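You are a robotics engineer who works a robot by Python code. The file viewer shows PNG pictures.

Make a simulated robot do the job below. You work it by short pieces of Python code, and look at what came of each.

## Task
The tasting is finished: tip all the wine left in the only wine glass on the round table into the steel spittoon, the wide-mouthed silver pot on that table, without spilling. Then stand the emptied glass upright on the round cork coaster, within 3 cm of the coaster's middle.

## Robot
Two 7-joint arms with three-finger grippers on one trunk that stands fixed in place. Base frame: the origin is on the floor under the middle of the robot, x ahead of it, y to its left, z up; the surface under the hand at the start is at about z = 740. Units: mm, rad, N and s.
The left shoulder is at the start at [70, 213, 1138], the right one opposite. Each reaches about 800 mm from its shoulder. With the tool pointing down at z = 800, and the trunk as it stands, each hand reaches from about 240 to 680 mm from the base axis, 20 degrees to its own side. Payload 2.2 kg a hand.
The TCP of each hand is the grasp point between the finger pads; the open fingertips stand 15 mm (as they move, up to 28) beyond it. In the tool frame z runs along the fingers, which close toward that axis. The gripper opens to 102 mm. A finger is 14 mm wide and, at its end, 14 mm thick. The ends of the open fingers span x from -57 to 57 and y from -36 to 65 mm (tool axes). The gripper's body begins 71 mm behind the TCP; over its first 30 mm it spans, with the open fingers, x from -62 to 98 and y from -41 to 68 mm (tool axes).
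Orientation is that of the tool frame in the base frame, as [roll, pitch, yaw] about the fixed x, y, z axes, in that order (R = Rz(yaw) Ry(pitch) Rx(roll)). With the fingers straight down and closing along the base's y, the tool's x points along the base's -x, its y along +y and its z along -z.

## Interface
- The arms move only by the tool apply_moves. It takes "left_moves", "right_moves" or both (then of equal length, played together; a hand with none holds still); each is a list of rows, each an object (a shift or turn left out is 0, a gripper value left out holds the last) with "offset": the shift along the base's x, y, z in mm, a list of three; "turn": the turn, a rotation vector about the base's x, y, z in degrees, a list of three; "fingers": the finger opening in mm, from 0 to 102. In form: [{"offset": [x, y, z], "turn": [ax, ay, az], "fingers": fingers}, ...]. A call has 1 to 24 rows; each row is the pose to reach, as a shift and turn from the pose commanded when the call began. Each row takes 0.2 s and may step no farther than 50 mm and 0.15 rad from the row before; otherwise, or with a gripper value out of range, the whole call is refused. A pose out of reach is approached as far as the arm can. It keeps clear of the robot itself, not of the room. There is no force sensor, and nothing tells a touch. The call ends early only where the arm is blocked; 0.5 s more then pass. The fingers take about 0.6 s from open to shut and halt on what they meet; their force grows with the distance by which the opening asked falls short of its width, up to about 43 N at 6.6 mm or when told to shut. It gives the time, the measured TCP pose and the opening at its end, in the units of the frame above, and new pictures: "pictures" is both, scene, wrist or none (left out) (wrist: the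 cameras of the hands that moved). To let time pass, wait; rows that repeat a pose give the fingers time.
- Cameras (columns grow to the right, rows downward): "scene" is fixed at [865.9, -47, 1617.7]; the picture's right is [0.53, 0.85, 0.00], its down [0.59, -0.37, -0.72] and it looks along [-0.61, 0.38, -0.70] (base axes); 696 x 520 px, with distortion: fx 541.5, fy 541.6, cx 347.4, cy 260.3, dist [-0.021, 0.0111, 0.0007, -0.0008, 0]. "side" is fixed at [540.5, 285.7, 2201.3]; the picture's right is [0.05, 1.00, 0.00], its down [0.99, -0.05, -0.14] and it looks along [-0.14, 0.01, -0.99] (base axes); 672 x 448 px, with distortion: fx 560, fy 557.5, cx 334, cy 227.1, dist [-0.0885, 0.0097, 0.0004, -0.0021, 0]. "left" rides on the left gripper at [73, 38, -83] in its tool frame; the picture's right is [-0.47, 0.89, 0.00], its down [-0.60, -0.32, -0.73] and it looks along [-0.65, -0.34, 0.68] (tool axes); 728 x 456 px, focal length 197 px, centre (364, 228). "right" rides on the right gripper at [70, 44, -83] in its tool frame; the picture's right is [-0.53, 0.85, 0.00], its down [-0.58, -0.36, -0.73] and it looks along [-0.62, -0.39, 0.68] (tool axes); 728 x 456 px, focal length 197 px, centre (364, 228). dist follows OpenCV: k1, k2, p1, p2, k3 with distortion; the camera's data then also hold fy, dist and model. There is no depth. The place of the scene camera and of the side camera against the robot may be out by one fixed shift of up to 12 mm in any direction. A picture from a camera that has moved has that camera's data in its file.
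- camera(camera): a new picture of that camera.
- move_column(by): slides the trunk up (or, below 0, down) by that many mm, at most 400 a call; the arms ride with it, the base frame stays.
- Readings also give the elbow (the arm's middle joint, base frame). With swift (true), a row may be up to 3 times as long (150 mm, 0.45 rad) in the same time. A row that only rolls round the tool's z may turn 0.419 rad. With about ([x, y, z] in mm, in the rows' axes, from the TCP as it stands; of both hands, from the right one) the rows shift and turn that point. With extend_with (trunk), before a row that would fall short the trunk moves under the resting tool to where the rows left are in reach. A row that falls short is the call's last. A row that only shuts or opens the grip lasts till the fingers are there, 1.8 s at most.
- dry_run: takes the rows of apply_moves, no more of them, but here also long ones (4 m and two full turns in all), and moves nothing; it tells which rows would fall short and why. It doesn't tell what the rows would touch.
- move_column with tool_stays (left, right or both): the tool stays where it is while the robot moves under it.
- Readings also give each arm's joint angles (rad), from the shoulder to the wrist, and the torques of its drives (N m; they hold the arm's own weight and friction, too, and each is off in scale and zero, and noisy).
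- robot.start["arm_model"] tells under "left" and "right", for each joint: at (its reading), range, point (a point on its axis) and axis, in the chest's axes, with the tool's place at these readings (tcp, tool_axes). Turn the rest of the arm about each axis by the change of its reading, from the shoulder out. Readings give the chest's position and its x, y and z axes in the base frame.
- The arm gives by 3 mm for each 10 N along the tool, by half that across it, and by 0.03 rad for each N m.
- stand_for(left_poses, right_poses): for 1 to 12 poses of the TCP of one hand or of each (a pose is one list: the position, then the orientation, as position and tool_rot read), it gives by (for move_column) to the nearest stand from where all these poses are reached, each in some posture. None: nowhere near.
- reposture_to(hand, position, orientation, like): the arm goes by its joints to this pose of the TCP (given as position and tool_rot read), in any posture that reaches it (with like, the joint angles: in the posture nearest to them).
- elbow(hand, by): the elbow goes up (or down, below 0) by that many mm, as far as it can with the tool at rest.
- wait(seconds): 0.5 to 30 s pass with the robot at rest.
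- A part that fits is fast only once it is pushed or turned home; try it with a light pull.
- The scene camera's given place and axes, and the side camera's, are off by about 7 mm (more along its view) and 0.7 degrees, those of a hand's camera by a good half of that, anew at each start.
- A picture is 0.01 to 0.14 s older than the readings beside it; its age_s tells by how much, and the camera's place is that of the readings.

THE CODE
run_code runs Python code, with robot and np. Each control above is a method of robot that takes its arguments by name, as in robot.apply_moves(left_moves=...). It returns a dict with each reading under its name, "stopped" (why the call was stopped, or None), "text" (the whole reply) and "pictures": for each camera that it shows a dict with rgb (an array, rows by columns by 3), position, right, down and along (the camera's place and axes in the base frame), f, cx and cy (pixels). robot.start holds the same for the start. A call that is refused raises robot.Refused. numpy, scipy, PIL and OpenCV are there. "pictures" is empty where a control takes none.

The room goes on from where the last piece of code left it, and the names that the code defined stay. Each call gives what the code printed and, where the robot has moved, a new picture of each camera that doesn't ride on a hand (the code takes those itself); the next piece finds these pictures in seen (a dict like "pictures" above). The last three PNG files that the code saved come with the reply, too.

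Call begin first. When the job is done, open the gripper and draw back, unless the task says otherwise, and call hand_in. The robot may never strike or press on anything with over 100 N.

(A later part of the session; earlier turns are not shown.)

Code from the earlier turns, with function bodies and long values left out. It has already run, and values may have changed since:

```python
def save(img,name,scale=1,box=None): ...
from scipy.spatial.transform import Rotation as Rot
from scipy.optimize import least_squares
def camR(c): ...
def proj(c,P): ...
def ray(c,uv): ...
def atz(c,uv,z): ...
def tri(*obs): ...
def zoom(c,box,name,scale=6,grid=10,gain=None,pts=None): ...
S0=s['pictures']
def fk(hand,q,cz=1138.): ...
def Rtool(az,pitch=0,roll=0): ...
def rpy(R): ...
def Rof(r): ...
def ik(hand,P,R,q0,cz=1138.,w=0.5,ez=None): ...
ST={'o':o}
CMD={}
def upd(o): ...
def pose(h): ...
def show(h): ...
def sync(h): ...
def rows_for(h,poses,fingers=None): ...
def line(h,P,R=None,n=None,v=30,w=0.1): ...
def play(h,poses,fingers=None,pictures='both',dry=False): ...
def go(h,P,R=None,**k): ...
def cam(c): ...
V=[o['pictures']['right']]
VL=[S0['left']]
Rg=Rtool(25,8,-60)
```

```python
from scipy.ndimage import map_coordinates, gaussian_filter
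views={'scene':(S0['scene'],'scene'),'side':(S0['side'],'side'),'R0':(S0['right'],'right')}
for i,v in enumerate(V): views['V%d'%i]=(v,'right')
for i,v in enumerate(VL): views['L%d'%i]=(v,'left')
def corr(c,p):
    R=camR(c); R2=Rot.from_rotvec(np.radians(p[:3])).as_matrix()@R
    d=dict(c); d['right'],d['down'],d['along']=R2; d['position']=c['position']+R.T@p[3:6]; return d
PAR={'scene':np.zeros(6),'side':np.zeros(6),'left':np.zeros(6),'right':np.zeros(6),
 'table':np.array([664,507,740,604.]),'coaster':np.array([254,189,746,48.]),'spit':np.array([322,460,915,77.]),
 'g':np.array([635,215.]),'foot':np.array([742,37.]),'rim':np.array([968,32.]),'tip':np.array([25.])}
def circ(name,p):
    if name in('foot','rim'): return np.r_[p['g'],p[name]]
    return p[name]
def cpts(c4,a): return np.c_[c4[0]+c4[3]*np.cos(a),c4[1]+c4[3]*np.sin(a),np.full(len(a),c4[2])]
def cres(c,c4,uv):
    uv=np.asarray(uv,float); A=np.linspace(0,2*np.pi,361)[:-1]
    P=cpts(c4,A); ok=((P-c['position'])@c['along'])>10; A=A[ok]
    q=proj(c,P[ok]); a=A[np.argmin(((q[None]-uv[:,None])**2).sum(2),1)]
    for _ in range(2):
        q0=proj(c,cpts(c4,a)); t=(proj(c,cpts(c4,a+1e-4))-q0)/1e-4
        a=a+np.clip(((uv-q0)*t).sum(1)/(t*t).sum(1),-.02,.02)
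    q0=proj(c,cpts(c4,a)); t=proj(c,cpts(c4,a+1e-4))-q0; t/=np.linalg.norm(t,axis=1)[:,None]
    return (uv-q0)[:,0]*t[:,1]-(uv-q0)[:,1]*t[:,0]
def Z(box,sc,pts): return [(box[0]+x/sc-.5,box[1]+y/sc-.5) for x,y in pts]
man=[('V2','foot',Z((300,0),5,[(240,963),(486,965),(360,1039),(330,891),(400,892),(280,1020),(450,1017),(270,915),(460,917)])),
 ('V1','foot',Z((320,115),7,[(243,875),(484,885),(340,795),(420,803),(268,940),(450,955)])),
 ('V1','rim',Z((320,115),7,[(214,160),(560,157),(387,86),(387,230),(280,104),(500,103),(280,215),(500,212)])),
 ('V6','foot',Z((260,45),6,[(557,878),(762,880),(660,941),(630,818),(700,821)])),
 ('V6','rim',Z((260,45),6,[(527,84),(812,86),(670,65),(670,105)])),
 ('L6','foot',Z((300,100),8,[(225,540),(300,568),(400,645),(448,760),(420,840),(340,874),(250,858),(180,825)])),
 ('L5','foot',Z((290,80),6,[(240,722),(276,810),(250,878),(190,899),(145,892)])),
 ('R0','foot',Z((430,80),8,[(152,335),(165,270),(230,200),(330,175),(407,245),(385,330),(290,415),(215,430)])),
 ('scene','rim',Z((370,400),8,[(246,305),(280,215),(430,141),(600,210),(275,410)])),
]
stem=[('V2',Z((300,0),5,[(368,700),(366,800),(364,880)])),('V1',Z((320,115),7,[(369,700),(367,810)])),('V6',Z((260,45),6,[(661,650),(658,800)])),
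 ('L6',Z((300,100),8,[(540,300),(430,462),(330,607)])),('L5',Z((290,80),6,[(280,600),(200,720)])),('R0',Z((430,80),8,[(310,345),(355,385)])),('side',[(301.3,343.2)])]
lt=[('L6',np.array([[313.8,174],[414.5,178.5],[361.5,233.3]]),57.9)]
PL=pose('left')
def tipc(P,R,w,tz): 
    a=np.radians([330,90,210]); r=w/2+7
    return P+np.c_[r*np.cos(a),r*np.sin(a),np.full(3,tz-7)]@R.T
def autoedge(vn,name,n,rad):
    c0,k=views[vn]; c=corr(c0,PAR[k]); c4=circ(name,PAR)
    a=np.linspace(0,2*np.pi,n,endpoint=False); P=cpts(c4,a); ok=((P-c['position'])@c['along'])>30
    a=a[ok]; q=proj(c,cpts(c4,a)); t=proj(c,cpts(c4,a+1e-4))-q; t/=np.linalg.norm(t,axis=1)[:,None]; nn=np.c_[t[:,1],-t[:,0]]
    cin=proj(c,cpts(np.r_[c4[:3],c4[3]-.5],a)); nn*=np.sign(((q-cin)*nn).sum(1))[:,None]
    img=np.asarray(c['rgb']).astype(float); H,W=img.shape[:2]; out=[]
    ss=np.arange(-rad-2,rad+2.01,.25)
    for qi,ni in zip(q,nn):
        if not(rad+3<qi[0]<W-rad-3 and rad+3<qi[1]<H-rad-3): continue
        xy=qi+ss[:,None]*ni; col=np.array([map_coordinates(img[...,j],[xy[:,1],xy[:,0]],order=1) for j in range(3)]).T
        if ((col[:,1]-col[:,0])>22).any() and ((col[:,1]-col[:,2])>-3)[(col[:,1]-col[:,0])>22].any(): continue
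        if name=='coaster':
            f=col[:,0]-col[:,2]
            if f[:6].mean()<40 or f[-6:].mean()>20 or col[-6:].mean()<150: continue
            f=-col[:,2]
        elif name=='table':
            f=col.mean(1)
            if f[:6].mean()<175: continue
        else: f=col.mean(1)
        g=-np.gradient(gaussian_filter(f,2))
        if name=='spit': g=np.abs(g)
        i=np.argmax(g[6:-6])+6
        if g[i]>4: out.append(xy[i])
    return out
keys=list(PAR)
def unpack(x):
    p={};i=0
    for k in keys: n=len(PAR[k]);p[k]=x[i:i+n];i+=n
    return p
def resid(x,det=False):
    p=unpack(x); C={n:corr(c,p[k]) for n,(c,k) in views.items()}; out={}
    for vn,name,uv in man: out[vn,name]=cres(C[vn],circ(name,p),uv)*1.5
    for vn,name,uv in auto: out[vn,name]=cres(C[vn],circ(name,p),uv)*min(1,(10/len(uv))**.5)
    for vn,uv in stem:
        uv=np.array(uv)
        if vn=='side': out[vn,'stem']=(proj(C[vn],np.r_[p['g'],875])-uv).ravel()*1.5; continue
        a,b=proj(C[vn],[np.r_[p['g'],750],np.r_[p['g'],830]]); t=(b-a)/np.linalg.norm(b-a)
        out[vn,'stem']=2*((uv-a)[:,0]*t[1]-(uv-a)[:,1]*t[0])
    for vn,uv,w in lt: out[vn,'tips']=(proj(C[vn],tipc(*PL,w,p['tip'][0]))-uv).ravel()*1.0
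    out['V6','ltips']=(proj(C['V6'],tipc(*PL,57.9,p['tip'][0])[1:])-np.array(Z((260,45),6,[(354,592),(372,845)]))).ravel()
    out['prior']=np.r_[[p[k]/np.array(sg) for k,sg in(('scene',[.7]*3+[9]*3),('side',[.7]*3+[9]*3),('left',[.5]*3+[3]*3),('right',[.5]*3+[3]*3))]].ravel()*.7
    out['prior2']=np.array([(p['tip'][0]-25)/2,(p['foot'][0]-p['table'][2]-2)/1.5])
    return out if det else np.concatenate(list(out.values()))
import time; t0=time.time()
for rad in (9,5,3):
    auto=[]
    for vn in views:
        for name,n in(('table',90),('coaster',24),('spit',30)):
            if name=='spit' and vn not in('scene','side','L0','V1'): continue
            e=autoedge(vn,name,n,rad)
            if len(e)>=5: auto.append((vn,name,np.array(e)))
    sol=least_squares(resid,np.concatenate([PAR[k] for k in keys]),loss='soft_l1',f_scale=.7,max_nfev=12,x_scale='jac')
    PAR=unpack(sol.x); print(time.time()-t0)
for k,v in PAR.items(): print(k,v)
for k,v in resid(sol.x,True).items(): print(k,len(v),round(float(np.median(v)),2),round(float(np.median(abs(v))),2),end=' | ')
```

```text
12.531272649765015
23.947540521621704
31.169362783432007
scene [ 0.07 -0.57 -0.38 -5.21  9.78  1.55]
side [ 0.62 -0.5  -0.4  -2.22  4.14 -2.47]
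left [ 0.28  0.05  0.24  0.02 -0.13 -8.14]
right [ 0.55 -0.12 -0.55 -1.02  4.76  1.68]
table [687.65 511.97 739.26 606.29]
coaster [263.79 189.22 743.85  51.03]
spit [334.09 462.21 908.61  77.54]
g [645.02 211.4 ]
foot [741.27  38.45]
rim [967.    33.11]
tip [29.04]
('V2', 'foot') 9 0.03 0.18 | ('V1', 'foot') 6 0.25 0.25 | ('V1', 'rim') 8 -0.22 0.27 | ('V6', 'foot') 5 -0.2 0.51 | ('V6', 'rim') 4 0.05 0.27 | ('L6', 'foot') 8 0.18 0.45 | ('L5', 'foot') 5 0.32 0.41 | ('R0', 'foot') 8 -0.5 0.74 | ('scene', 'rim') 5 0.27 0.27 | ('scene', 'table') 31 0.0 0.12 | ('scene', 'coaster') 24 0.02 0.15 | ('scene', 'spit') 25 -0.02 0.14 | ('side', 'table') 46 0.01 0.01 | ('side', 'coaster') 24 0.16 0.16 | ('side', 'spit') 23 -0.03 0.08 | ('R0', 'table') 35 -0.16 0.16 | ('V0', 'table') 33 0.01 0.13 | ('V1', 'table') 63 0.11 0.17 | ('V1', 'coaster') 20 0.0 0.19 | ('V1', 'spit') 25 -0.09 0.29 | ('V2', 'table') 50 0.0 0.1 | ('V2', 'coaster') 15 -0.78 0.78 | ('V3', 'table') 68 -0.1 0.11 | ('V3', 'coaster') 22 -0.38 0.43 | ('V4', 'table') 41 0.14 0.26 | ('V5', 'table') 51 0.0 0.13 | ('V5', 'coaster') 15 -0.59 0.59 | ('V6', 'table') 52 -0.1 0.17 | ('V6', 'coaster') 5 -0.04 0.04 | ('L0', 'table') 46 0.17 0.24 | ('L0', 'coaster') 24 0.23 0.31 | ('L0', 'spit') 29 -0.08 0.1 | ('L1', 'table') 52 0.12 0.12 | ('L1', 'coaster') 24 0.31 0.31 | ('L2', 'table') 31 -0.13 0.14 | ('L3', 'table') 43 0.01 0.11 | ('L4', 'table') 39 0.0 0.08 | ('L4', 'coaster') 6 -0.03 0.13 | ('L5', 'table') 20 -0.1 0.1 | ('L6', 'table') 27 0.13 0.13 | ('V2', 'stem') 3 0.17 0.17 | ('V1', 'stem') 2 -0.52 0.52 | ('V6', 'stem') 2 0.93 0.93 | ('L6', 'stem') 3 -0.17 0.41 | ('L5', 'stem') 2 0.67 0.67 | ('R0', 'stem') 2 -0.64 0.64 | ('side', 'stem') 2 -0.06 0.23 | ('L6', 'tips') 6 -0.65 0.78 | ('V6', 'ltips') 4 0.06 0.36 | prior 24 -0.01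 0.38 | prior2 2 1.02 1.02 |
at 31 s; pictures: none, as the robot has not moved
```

```python
def CC(c,k): return corr(c,PAR[k])
def rz(c,uv,g=None):
    g=PAR['g'] if g is None else g
    d=ray(c,uv);o=c['position']; t=((g-o[:2])@d[:2])/(d[:2]@d[:2]); P=o+t*d
    return np.array([np.linalg.norm(P[:2]-g),P[2]])
c=CC(V[2],'right')
for uv in Z((300,0),5,[(630,0),(627,150),(612,300),(590,400),(545,490),(490,560),(430,605),(390,627),(384,680),(379,780),(354,780),(378,900),(349,900),(348,627),(140,0),(142,180),(160,320),(185,420),(215,470),(536,470),(368,612)]): print(np.round(uv,1),rz(c,uv))
c=CC(V[6],'right')
for uv in Z((260,45),6,[(812,86),(824,200),(833,320),(825,420),(795,500),(781,515),(545,512),(527,84),(512,200),(501,320),(510,420)]): print(np.round(uv,1),rz(c,uv))
print('b1',tri((CC(S0['scene'],'scene'),(434,300)),(CC(S0['side'],'side'),(347.5,282)),(CC(S0['left'],'left'),(372,237))))
print('b2',tri((CC(S0['scene'],'scene'),(504,329.5)),(CC(S0['side'],'side'),(374,322)),(CC(S0['left'],'left'),(407,251))))
c=CC(V[2],'right')
for uv in Z((0,20),4,[(637,160),(655,245),(400,275),(780,340),(860,490),(408,390),(540,565)]): print('spit',rz(c,uv,PAR['spit'][:2]))
```

```text
[425.5  -0.5] [ 39.92 936.46]
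[424.9  29.5] [ 43.07 919.41]
[421.9  59.5] [ 44.54 899.57]
[417.5  79.5] [ 43.33 884.25]
[408.5  97.5] [ 36.86 868.32]
[397.5 111.5] [ 26.76 854.12]
[385.5 120.5] [ 13.89 843.94]
[377.5 124.9] [  4.67 838.78]
[376.3 135.5] [  3.68 826.32]
[375.3 155.5] [  3.28 800.  ]
[370.3 155.5] [  3.45 799.92]
[375.1 179.5] [  4.19 762.41]
[369.3 179.5] [  4.43 762.26]
[369.1 124.9] [  5.42 838.74]
[327.5  -0.5] [ 40.71 937.37]
[327.9  35.5] [ 43.41 916.37]
[331.5  63.5] [ 42.75 896.97]
[336.5  83.5] [ 39.72 880.89]
[342.5  93.5] [ 34.35 871.8 ]
[406.7  93.5] [ 34.43 871.78]
[373.1 121.9] [  0.69 842.08]
[394.8  58.8] [ 33.   966.91]
[396.8  77.8] [ 38.06 945.86]
[398.3  97.8] [ 43.09 921.09]
[397.  114.5] [ 43.63 897.76]
[392.  127.8] [ 37.43 876.58]
[389.7 130.3] [ 33.8 872.2]
[350.3 129.8] [ 34.84 873.27]
[347.3  58.5] [ 33.01 967.87]
[344.8  77.8] [ 38.27 946.45]
[343.   97.8] [ 43.22 921.6 ]
[344.5 114.5] [ 42.89 898.06]
b1 (array([ 511.66,  323.58, 1038.02]), [array([0.4, 1.1]), array([ 0.6, -0.8]), array([-0.5,  0.5])])
b2 (array([ 599.56,  373.21, 1033.38]), [array([ 0. , -0.1]), array([0.6, 0.2]), array([-0.6, -0. ])])
spit [ 51.75 883.41]
spit [ 41.12 857.02]
spit [ 37.23 858.61]
spit [ 64.83 818.42]
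spit [ 62.81 749.03]
spit [ 59.8 825.7]
spit [ 67.37 756.58]
at 31 s; pictures: none, as the robot has not moved
```

```python
o=go('right',[555,-10,885])
az=25; fw=np.array([np.cos(np.radians(az)),np.sin(np.radians(az)),0]); lf=np.array([-fw[1],fw[0],0])
Pg=np.r_[PAR['g'],800]-6*Rg[:,2]-3.5*lf; print(Pg)
o=go('left',Pg-70*fw+[0,0,12],Rg,fingers=46,v=15)
o=go('left',Pg-60*fw,Rg,v=5)
def stem_uv(c,k,z0=750,z1=838,g=None):
    g=PAR['g'] if g is None else g
    return proj(CC(c,k),np.array([np.r_[g,z] for z in np.linspace(z0,z1,9)]))
cl=cam('left');cr=cam('right')
zoom(cl,(260,60,480,260),'a.png',5,grid=20,gain=(60,240),pts=stem_uv(cl,'left'))
save(cr['rgb'],'r.png',1.5)
```

```text
right P [556.4 -12.2 883.7] z [0.34 0.94 0.01] w 97.8 q [0.539, 0.393, -0.782, 1.114, -0.679, 0.808, -2.457] elbow [234.4, -308.5, 970.8] cz 1203.3 stopped None t 32.4
   err [ 1.4 -2.2 -1.3] [ 0.12 -0.11 -0.13]
[641.11 205.71 800.84]
left P [579.1 174.7 811.2] z [ 0.9   0.42 -0.14] w 43.8 q [0.857, 0.346, -1.806, 1.297, -0.456, -1.571, 0.052] elbow [287.7, 289.0, 1007.6] cz 1203.9 stopped None t 34.7
   err [ 1.43 -1.43 -1.64] [ 0.46  0.08 -0.04]
left P [586.  180.9 798.9] z [ 0.9   0.42 -0.14] w 43.8 q [0.843, 0.321, -1.805, 1.208, -0.463, -1.517, 0.084] elbow [283.7, 281.3, 1000.9] cz 1203.9 stopped None t 36.1
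   err [-0.73  0.54 -1.94] [ 0.46  0.08 -0.04]
at 36 s; pictures: scene, side, a.png, r.png
```

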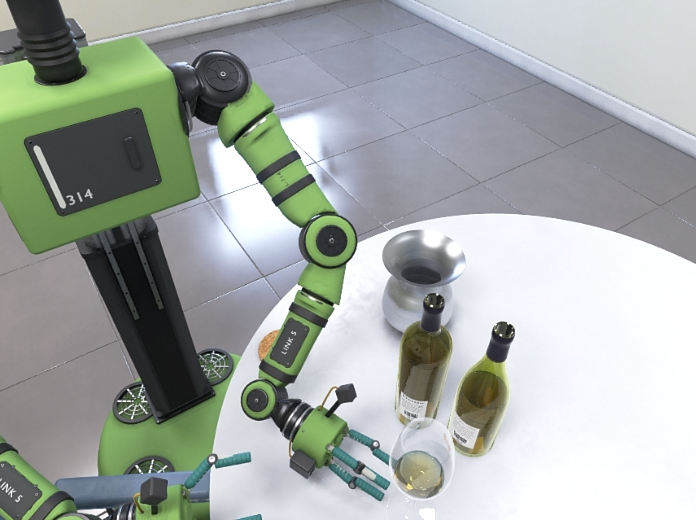

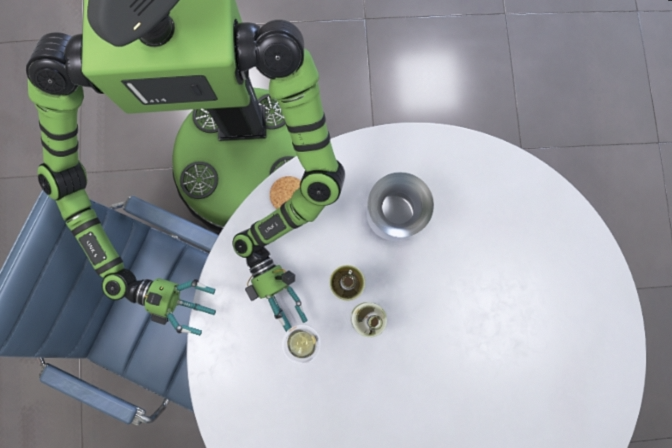

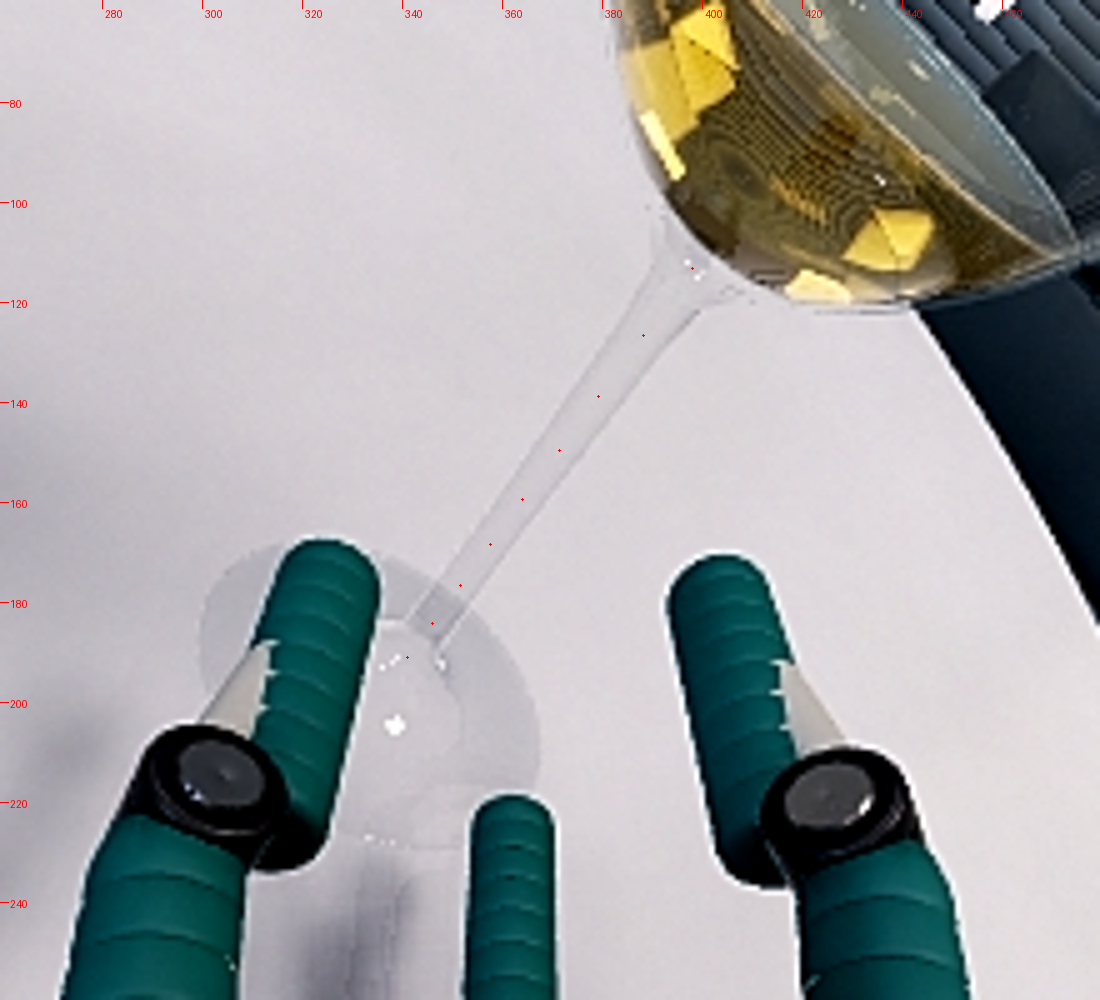

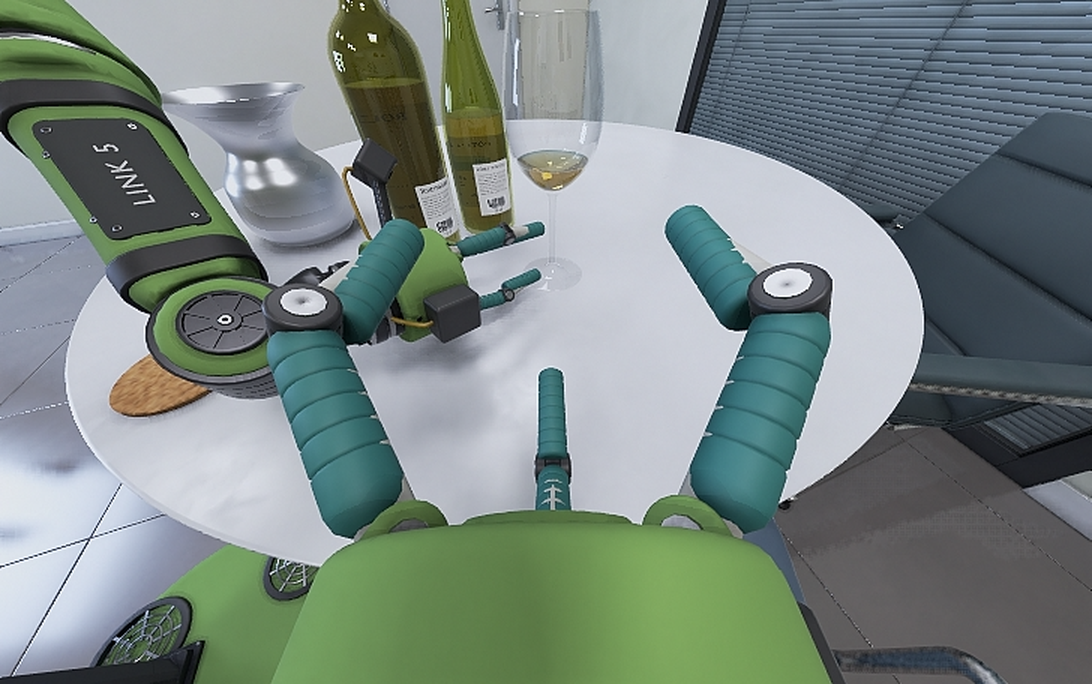

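```python
Rgc=Rot.from_rotvec([-0.46,-0.08,0.04],degrees=True).as_matrix()@Rg
o=go('left',Pg-28*fw+[0,0,1],Rgc,v=7)
cl=cam('left'); zoom(cl,(260,60,520,300),'a.png',4,grid=20,gain=(60,240),pts=stem_uv(cl,'left'))
o=go('left',Pg+[0,0,1],Rgc,v=5)
cl=cam('left');cr=cam('right')
zoom(cl,(260,60,560,320),'b.png',4,grid=20,gain=(40,240),pts=stem_uv(cl,'left'))
zoom(cr,(290,60,440,220),'c.png',6,grid=20,gain=(40,250),pts=stem_uv(cr,'right'))
P,R=pose('left'); d=np.r_[PAR['g'],P[2]]-P; print('stem fw,left',d@fw,d@lf)
```

```text
left P [613.6 192.5 799.4] z [ 0.9   0.42 -0.14] w 43.8 q [0.864, 0.305, -1.782, 1.098, -0.452, -1.41, 0.106] elbow [291.0, 276.5, 1006.7] cz 1203.9 stopped None t 38.4
   err [-2.14 -1.38 -2.44] [0.12 0.02 0.  ]
left P [640.7 206.2 799.6] z [ 0.9   0.42 -0.14] w 43.8 q [0.881, 0.274, -1.766, 0.965, -0.449, -1.302, 0.127] elbow [297.9, 270.0, 1008.3] cz 1203.9 stopped None t 40.7
   err [-0.41  0.49 -2.24] [0.12 0.02 0.  ]
stem fw,left 6.109084405394997 2.8848861958197682
at 41 s; pictures: scene, side, a.png, b.png, c.png
```

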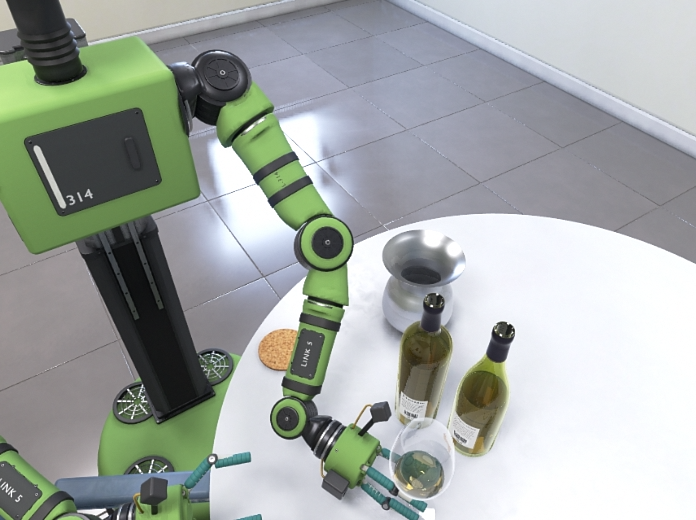

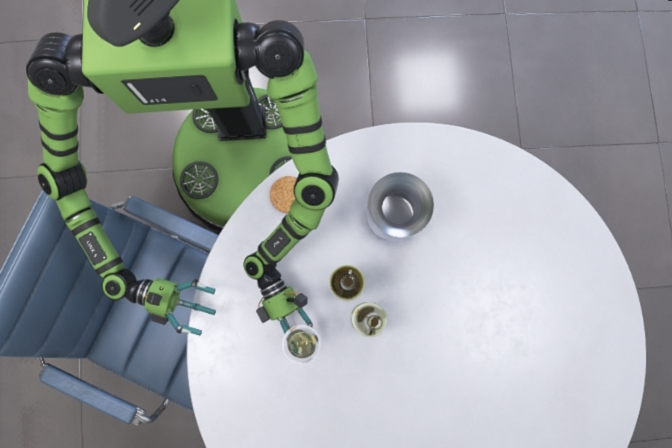

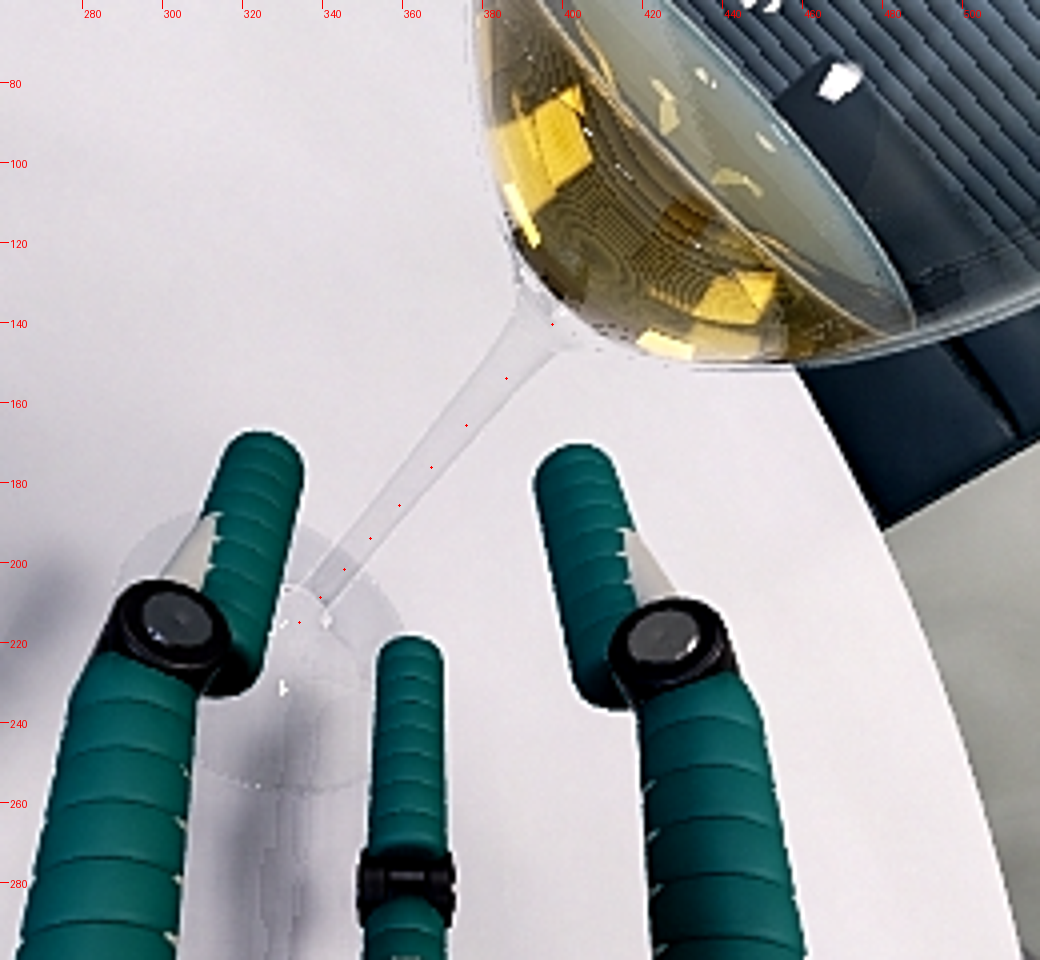

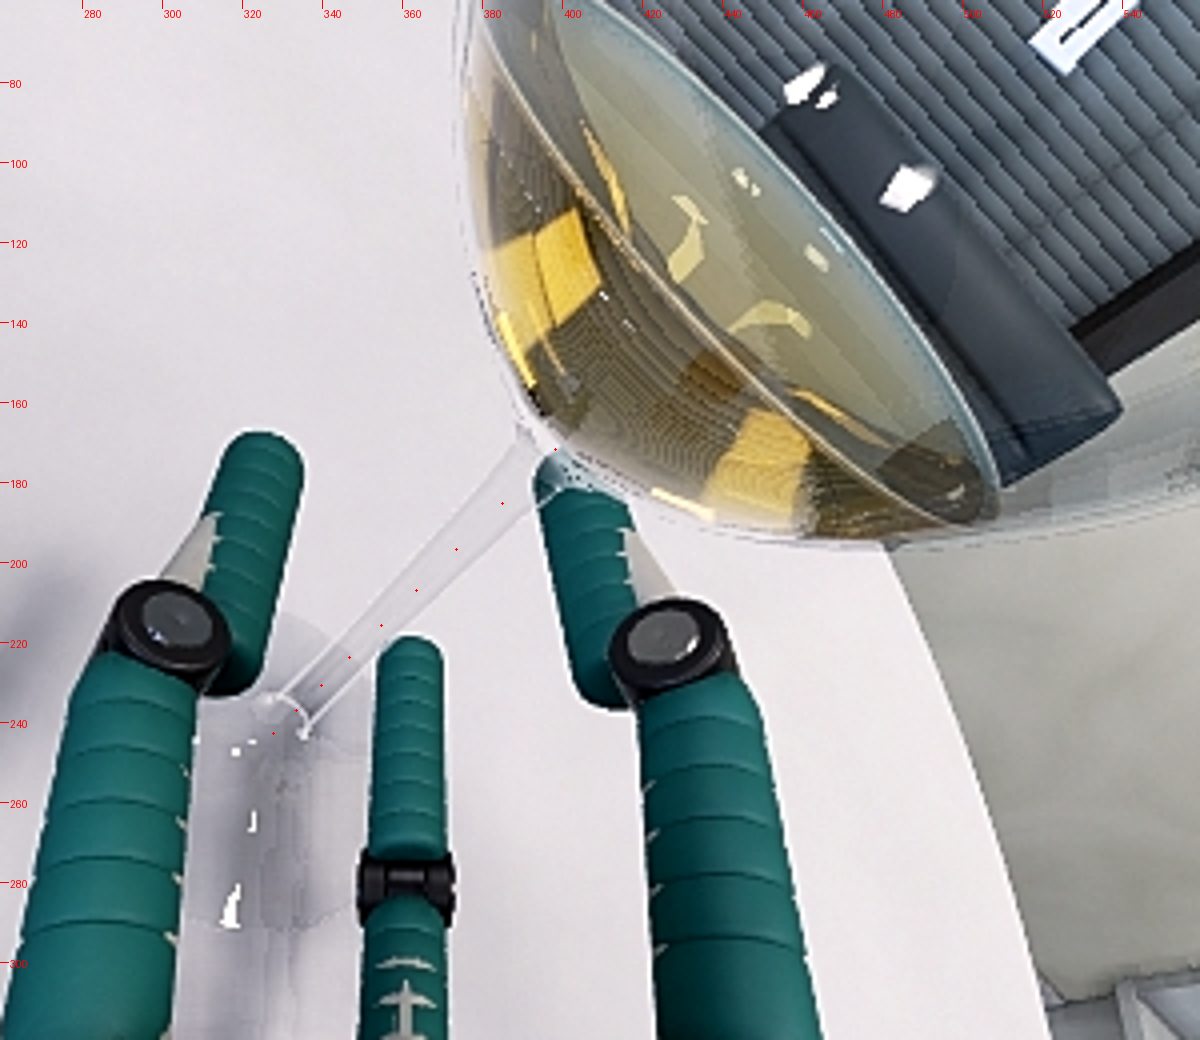

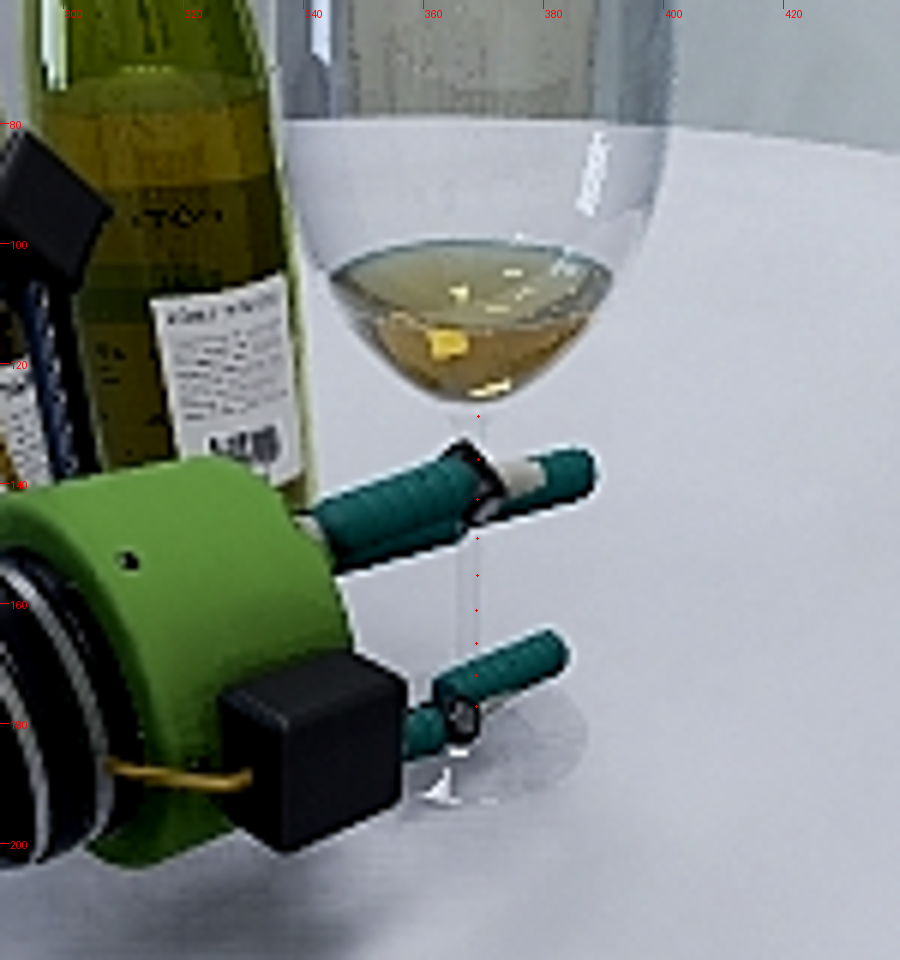

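```python
P0,R0=CMD['left']
o=play('left',[(P0,R0)]*2,fingers=34)
o=play('left',[(P0+[0,0,1.5]-0.3*lf,R0),(P0+[0,0,3]-0.6*lf,R0),(P0+[0,0,3]-0.6*lf,R0)],fingers=27)
o=play('left',[CMD['left']]*2,fingers=21)
cl=cam('left');cr=cam('right')
zoom(cl,(300,140,440,270),'b.png',8,grid=10,gain=(20,240),pts=stem_uv(cl,'left'))
zoom(cr,(290,60,440,220),'c.png',6,grid=20,gain=(40,250),pts=stem_uv(cr,'right'))
P,R=pose('left'); d=np.r_[PAR['g'],P[2]]-P; print('stem fw,left',d@fw,d@lf)
T0=np.array(ST['o']['left_joint torques']);print(T0)
```

```text
left P [640.8 206.3 799.7] z [ 0.9   0.42 -0.14] w 32.0 q [0.881, 0.274, -1.766, 0.963, -0.449, -1.3, 0.127] elbow [297.9, 270.0, 1008.3] cz 1203.9 stopped None t 41.4
   err [-0.31  0.59 -2.14] [0.12 0.02 0.  ]
left P [638.8 205.  800.8] z [ 0.9   0.42 -0.14] w 24.9 q [0.885, 0.281, -1.763, 0.983, -0.447, -1.311, 0.119] elbow [295.0, 269.1, 1008.1] cz 1203.9 stopped None t 42.2
   err [-2.57 -0.17 -4.04] [0.17 0.04 0.  ]
left P [640.8 205.7 803. ] z [ 0.9   0.42 -0.14] w 18.7 q [0.885, 0.278, -1.763, 0.977, -0.447, -1.307, 0.119] elbow [296.8, 270.7, 1010.0] cz 1203.9 stopped None t 42.9
   err [-0.57  0.53 -1.84] [0.12 0.02 0.  ]
stem fw,left 6.229762757561764 3.3803019155121254
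[15.35 -0.62  4.38  0.62 -1.07 -0.91  0.04]
at 43 s; pictures: scene, side, b.png, c.png
```

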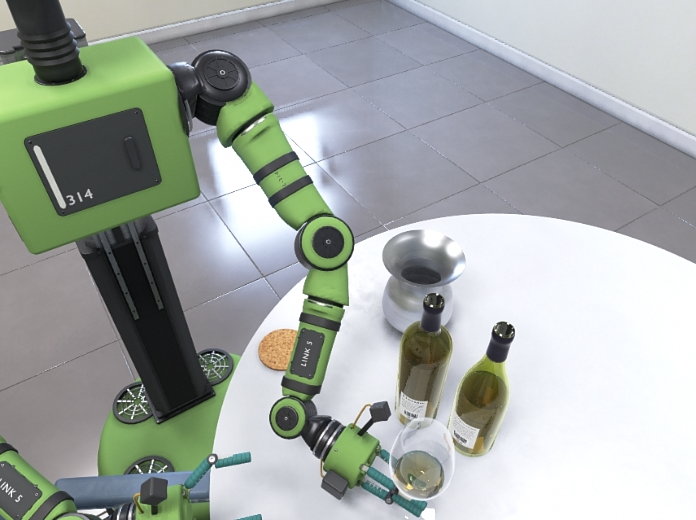

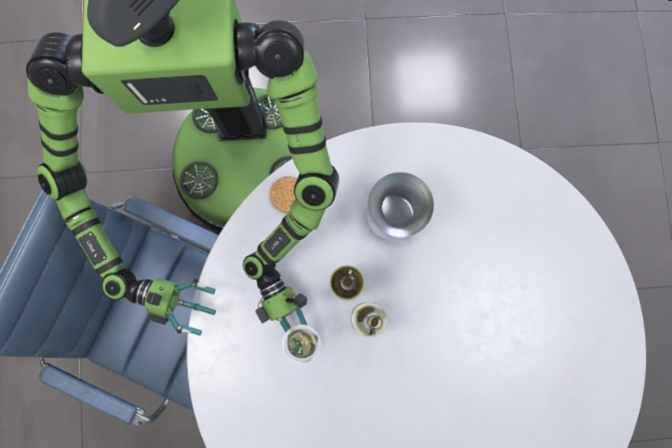

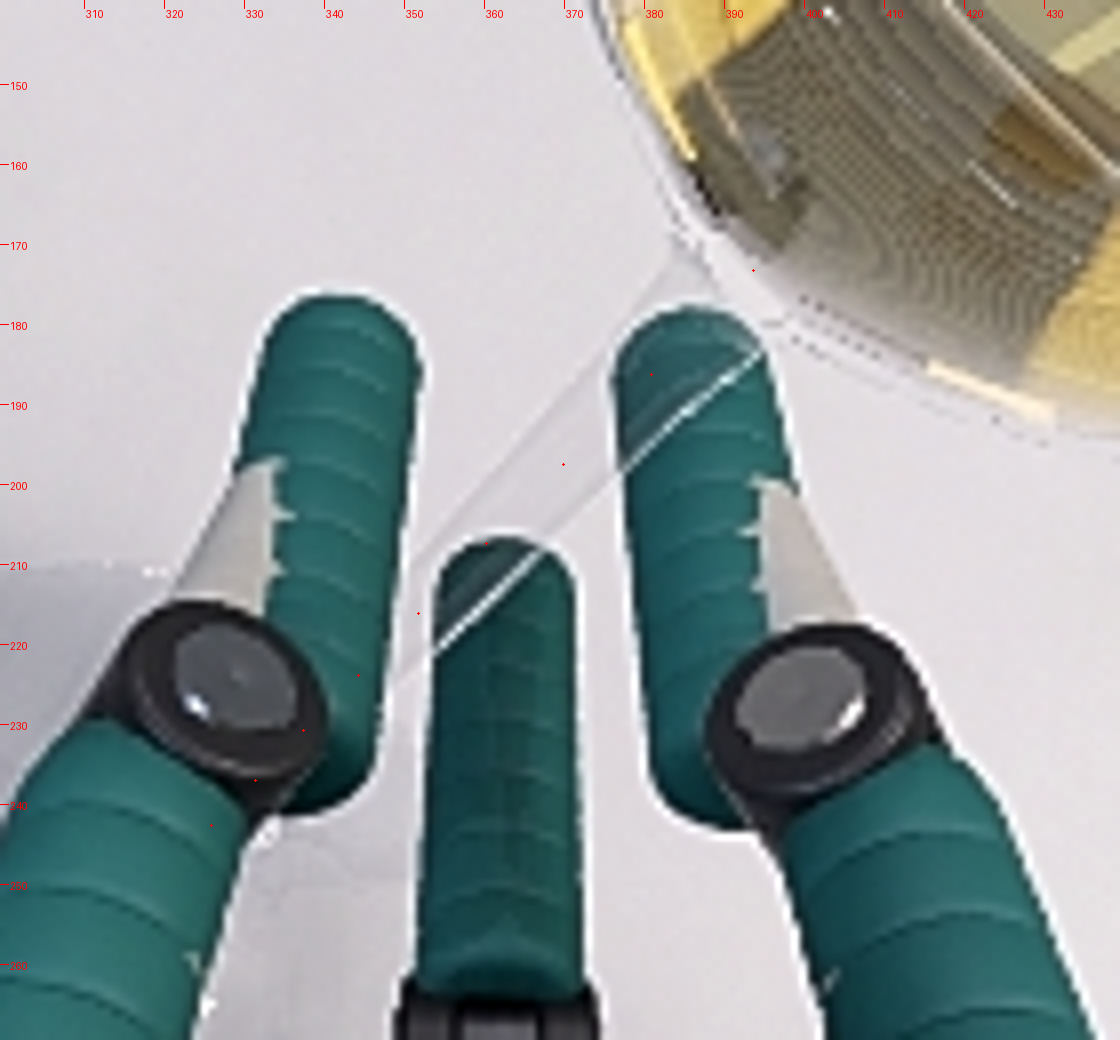

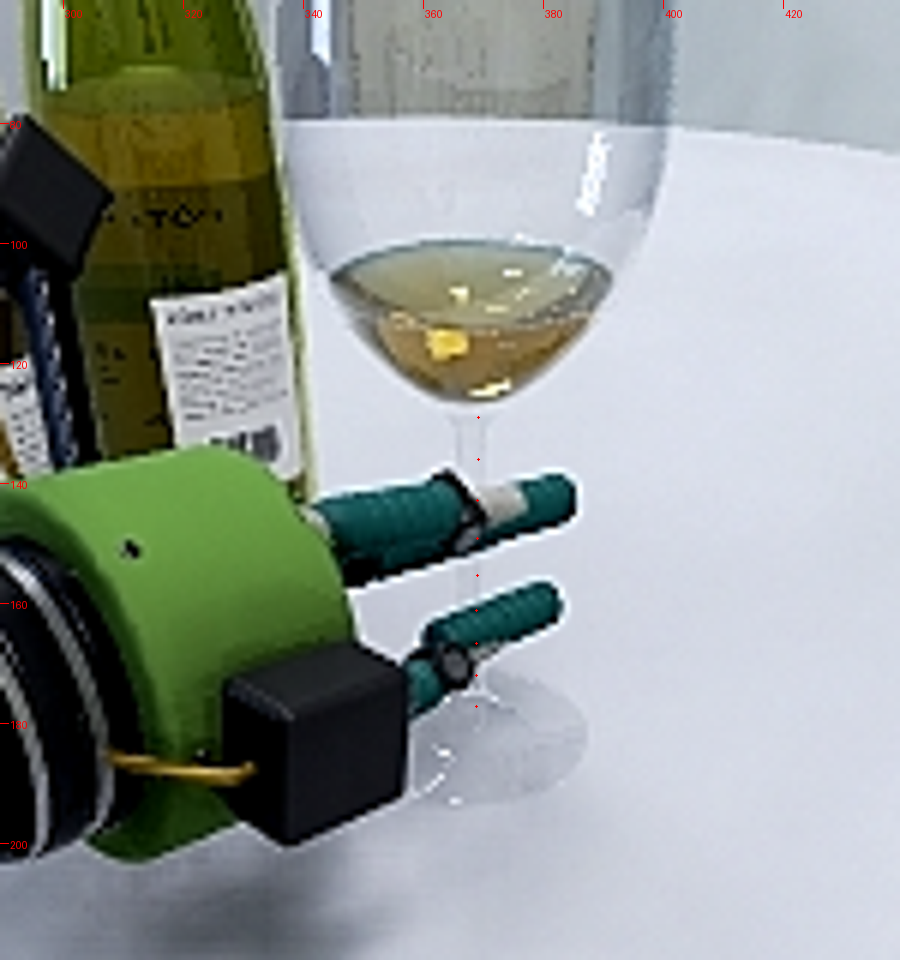

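```python
ims=[]
for w in (17.5,14,10.5,7):
    o=play('left',[CMD['left']]*2,fingers=w)
    ims.append(o['pictures']['left']['rgb'][60:290,290:540])
save(np.vstack([np.hstack(ims[:2]),np.hstack(ims[2:])]),'a.png',2.4)
cl=cam('left');cr=cam('right')
zoom(cr,(290,0,440,220),'c.png',5,grid=20,gain=(40,250),pts=stem_uv(cr,'right'))
print(ST['o']['left_joint torques'])
```

```text
left P [640.8 205.6 803. ] z [ 0.9   0.42 -0.14] w 16.2 q [0.885, 0.278, -1.763, 0.977, -0.447, -1.307, 0.119] elbow [296.8, 270.7, 1010.0] cz 1203.9 stopped None t 43.5
   err [-0.57  0.43 -1.84] [0.12 0.02 0.  ]
left P [640.3 205.9 803. ] z [ 0.9   0.42 -0.14] w 12.3 q [0.885, 0.279, -1.763, 0.981, -0.447, -1.309, 0.117] elbow [296.8, 270.7, 1010.0] cz 1203.9 stopped None t 44.3
   err [-1.07  0.73 -1.84] [0.17 0.04 0.  ]
left P [640.3 206.  803. ] z [ 0.9   0.42 -0.14] w 11.7 q [0.885, 0.279, -1.763, 0.979, -0.447, -1.311, 0.115] elbow [296.8, 270.7, 1010.0] cz 1203.9 stopped None t 45.1
   err [-1.07  0.83 -1.84] [0.35 0.06 0.09]
left P [640.9 204.7 803. ] z [ 0.9   0.42 -0.14] w 10.4 q [0.885, 0.279, -1.763, 0.979, -0.445, -1.311, 0.113] elbow [296.8, 270.7, 1010.0] cz 1203.9 stopped None t 45.9
   err [-0.47 -0.47 -1.84] [0.35 0.06 0.09]
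[15.29, -0.16, 4.64, 0.7, -1.15, -0.89, 0.1]
at 46 s; pictures: scene, side, a.png, c.png
```

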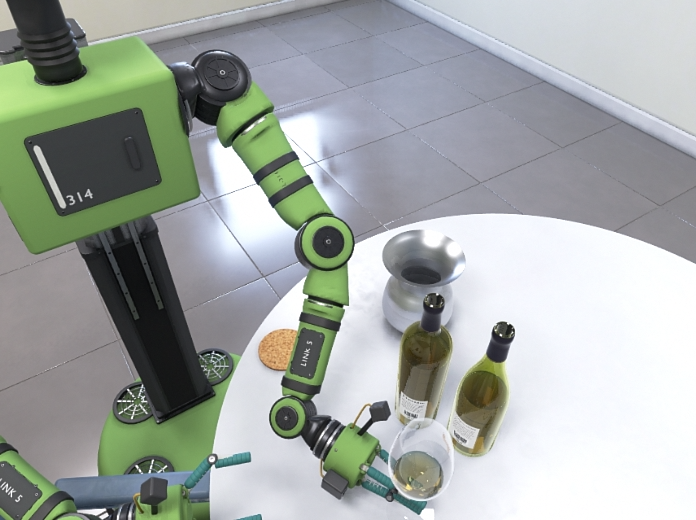

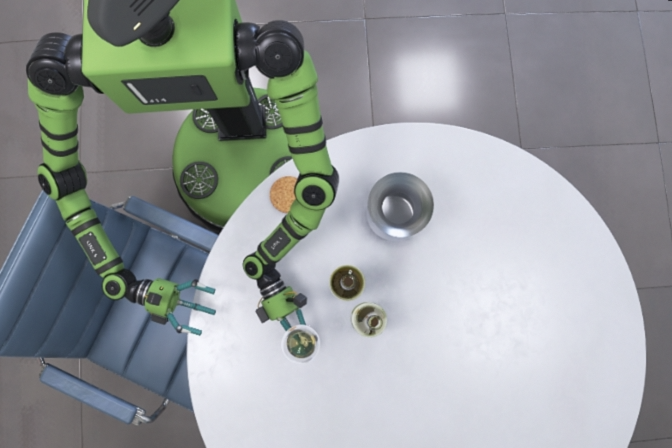

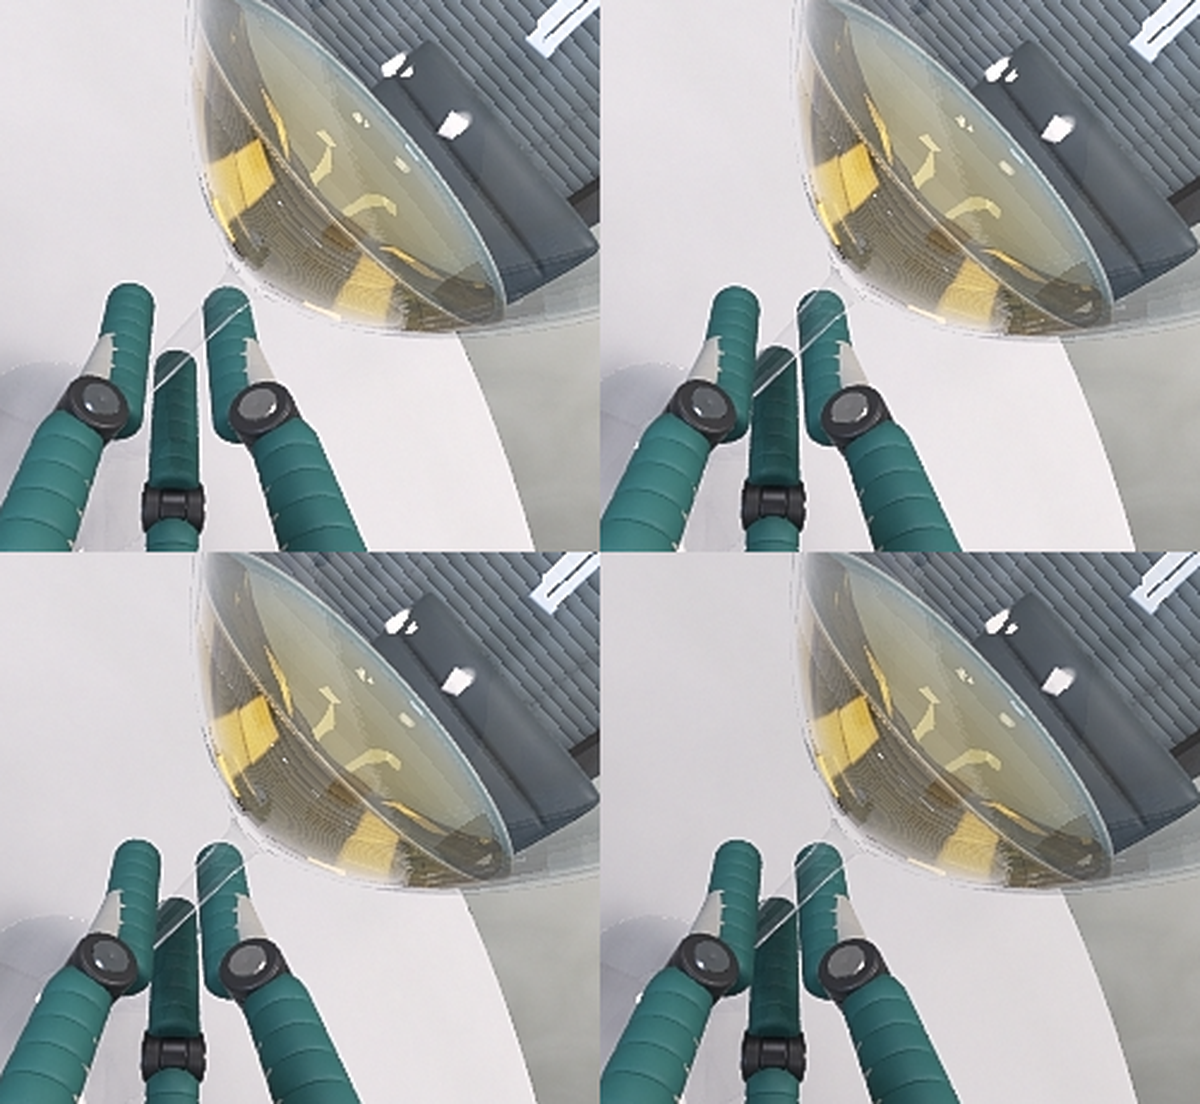

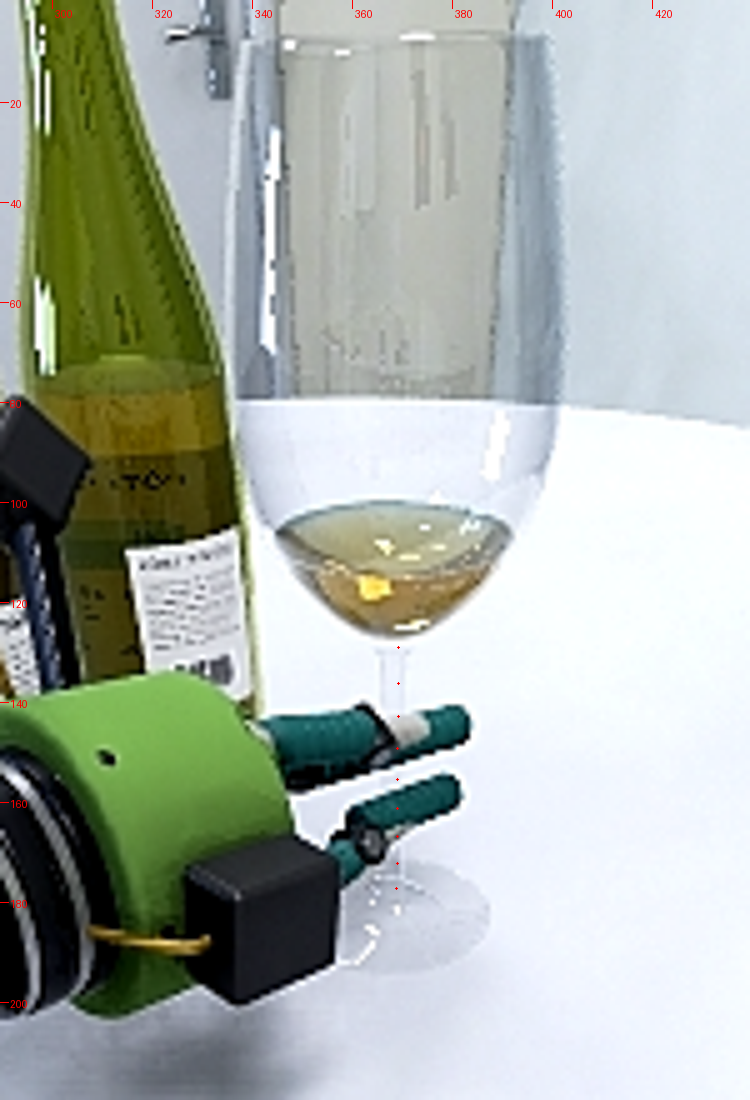

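```python
Pgr,Rgr=pose('left')
GO=Rgr.T@(np.r_[PAR['g'],739.3]-Pgr); GA=Rgr.T@np.array([0,0,1.])
cl0=cl
P0,R0=CMD['left']
o=go('left',P0+[0,0,35],R0,n=8)
cl=cam('left');cr=cam('right')
save(np.vstack([cl0['rgb'],cl['rgb']]),'a.png',1.3)
zoom(cr,(290,0,440,220),'c.png',5,grid=20,gain=(40,250),pts=stem_uv(cr,'right'))
print(ST['o']['left_joint torques'])
```

```text
left P [640.7 204.7 838.2] z [ 0.9   0.42 -0.14] w 11.7 q [0.953, 0.36, -1.766, 1.171, -0.391, -1.388, 0.04] elbow [303.4, 292.1, 1027.6] cz 1204.3 stopped None t 48.0
   err [-0.67 -0.47 -1.64] [0.06 0.   0.17]
[16.55, 0.69, 5.64, 1.11, -1.63, -1.03, -0.03]
at 48 s; pictures: scene, side, a.png, c.png
```

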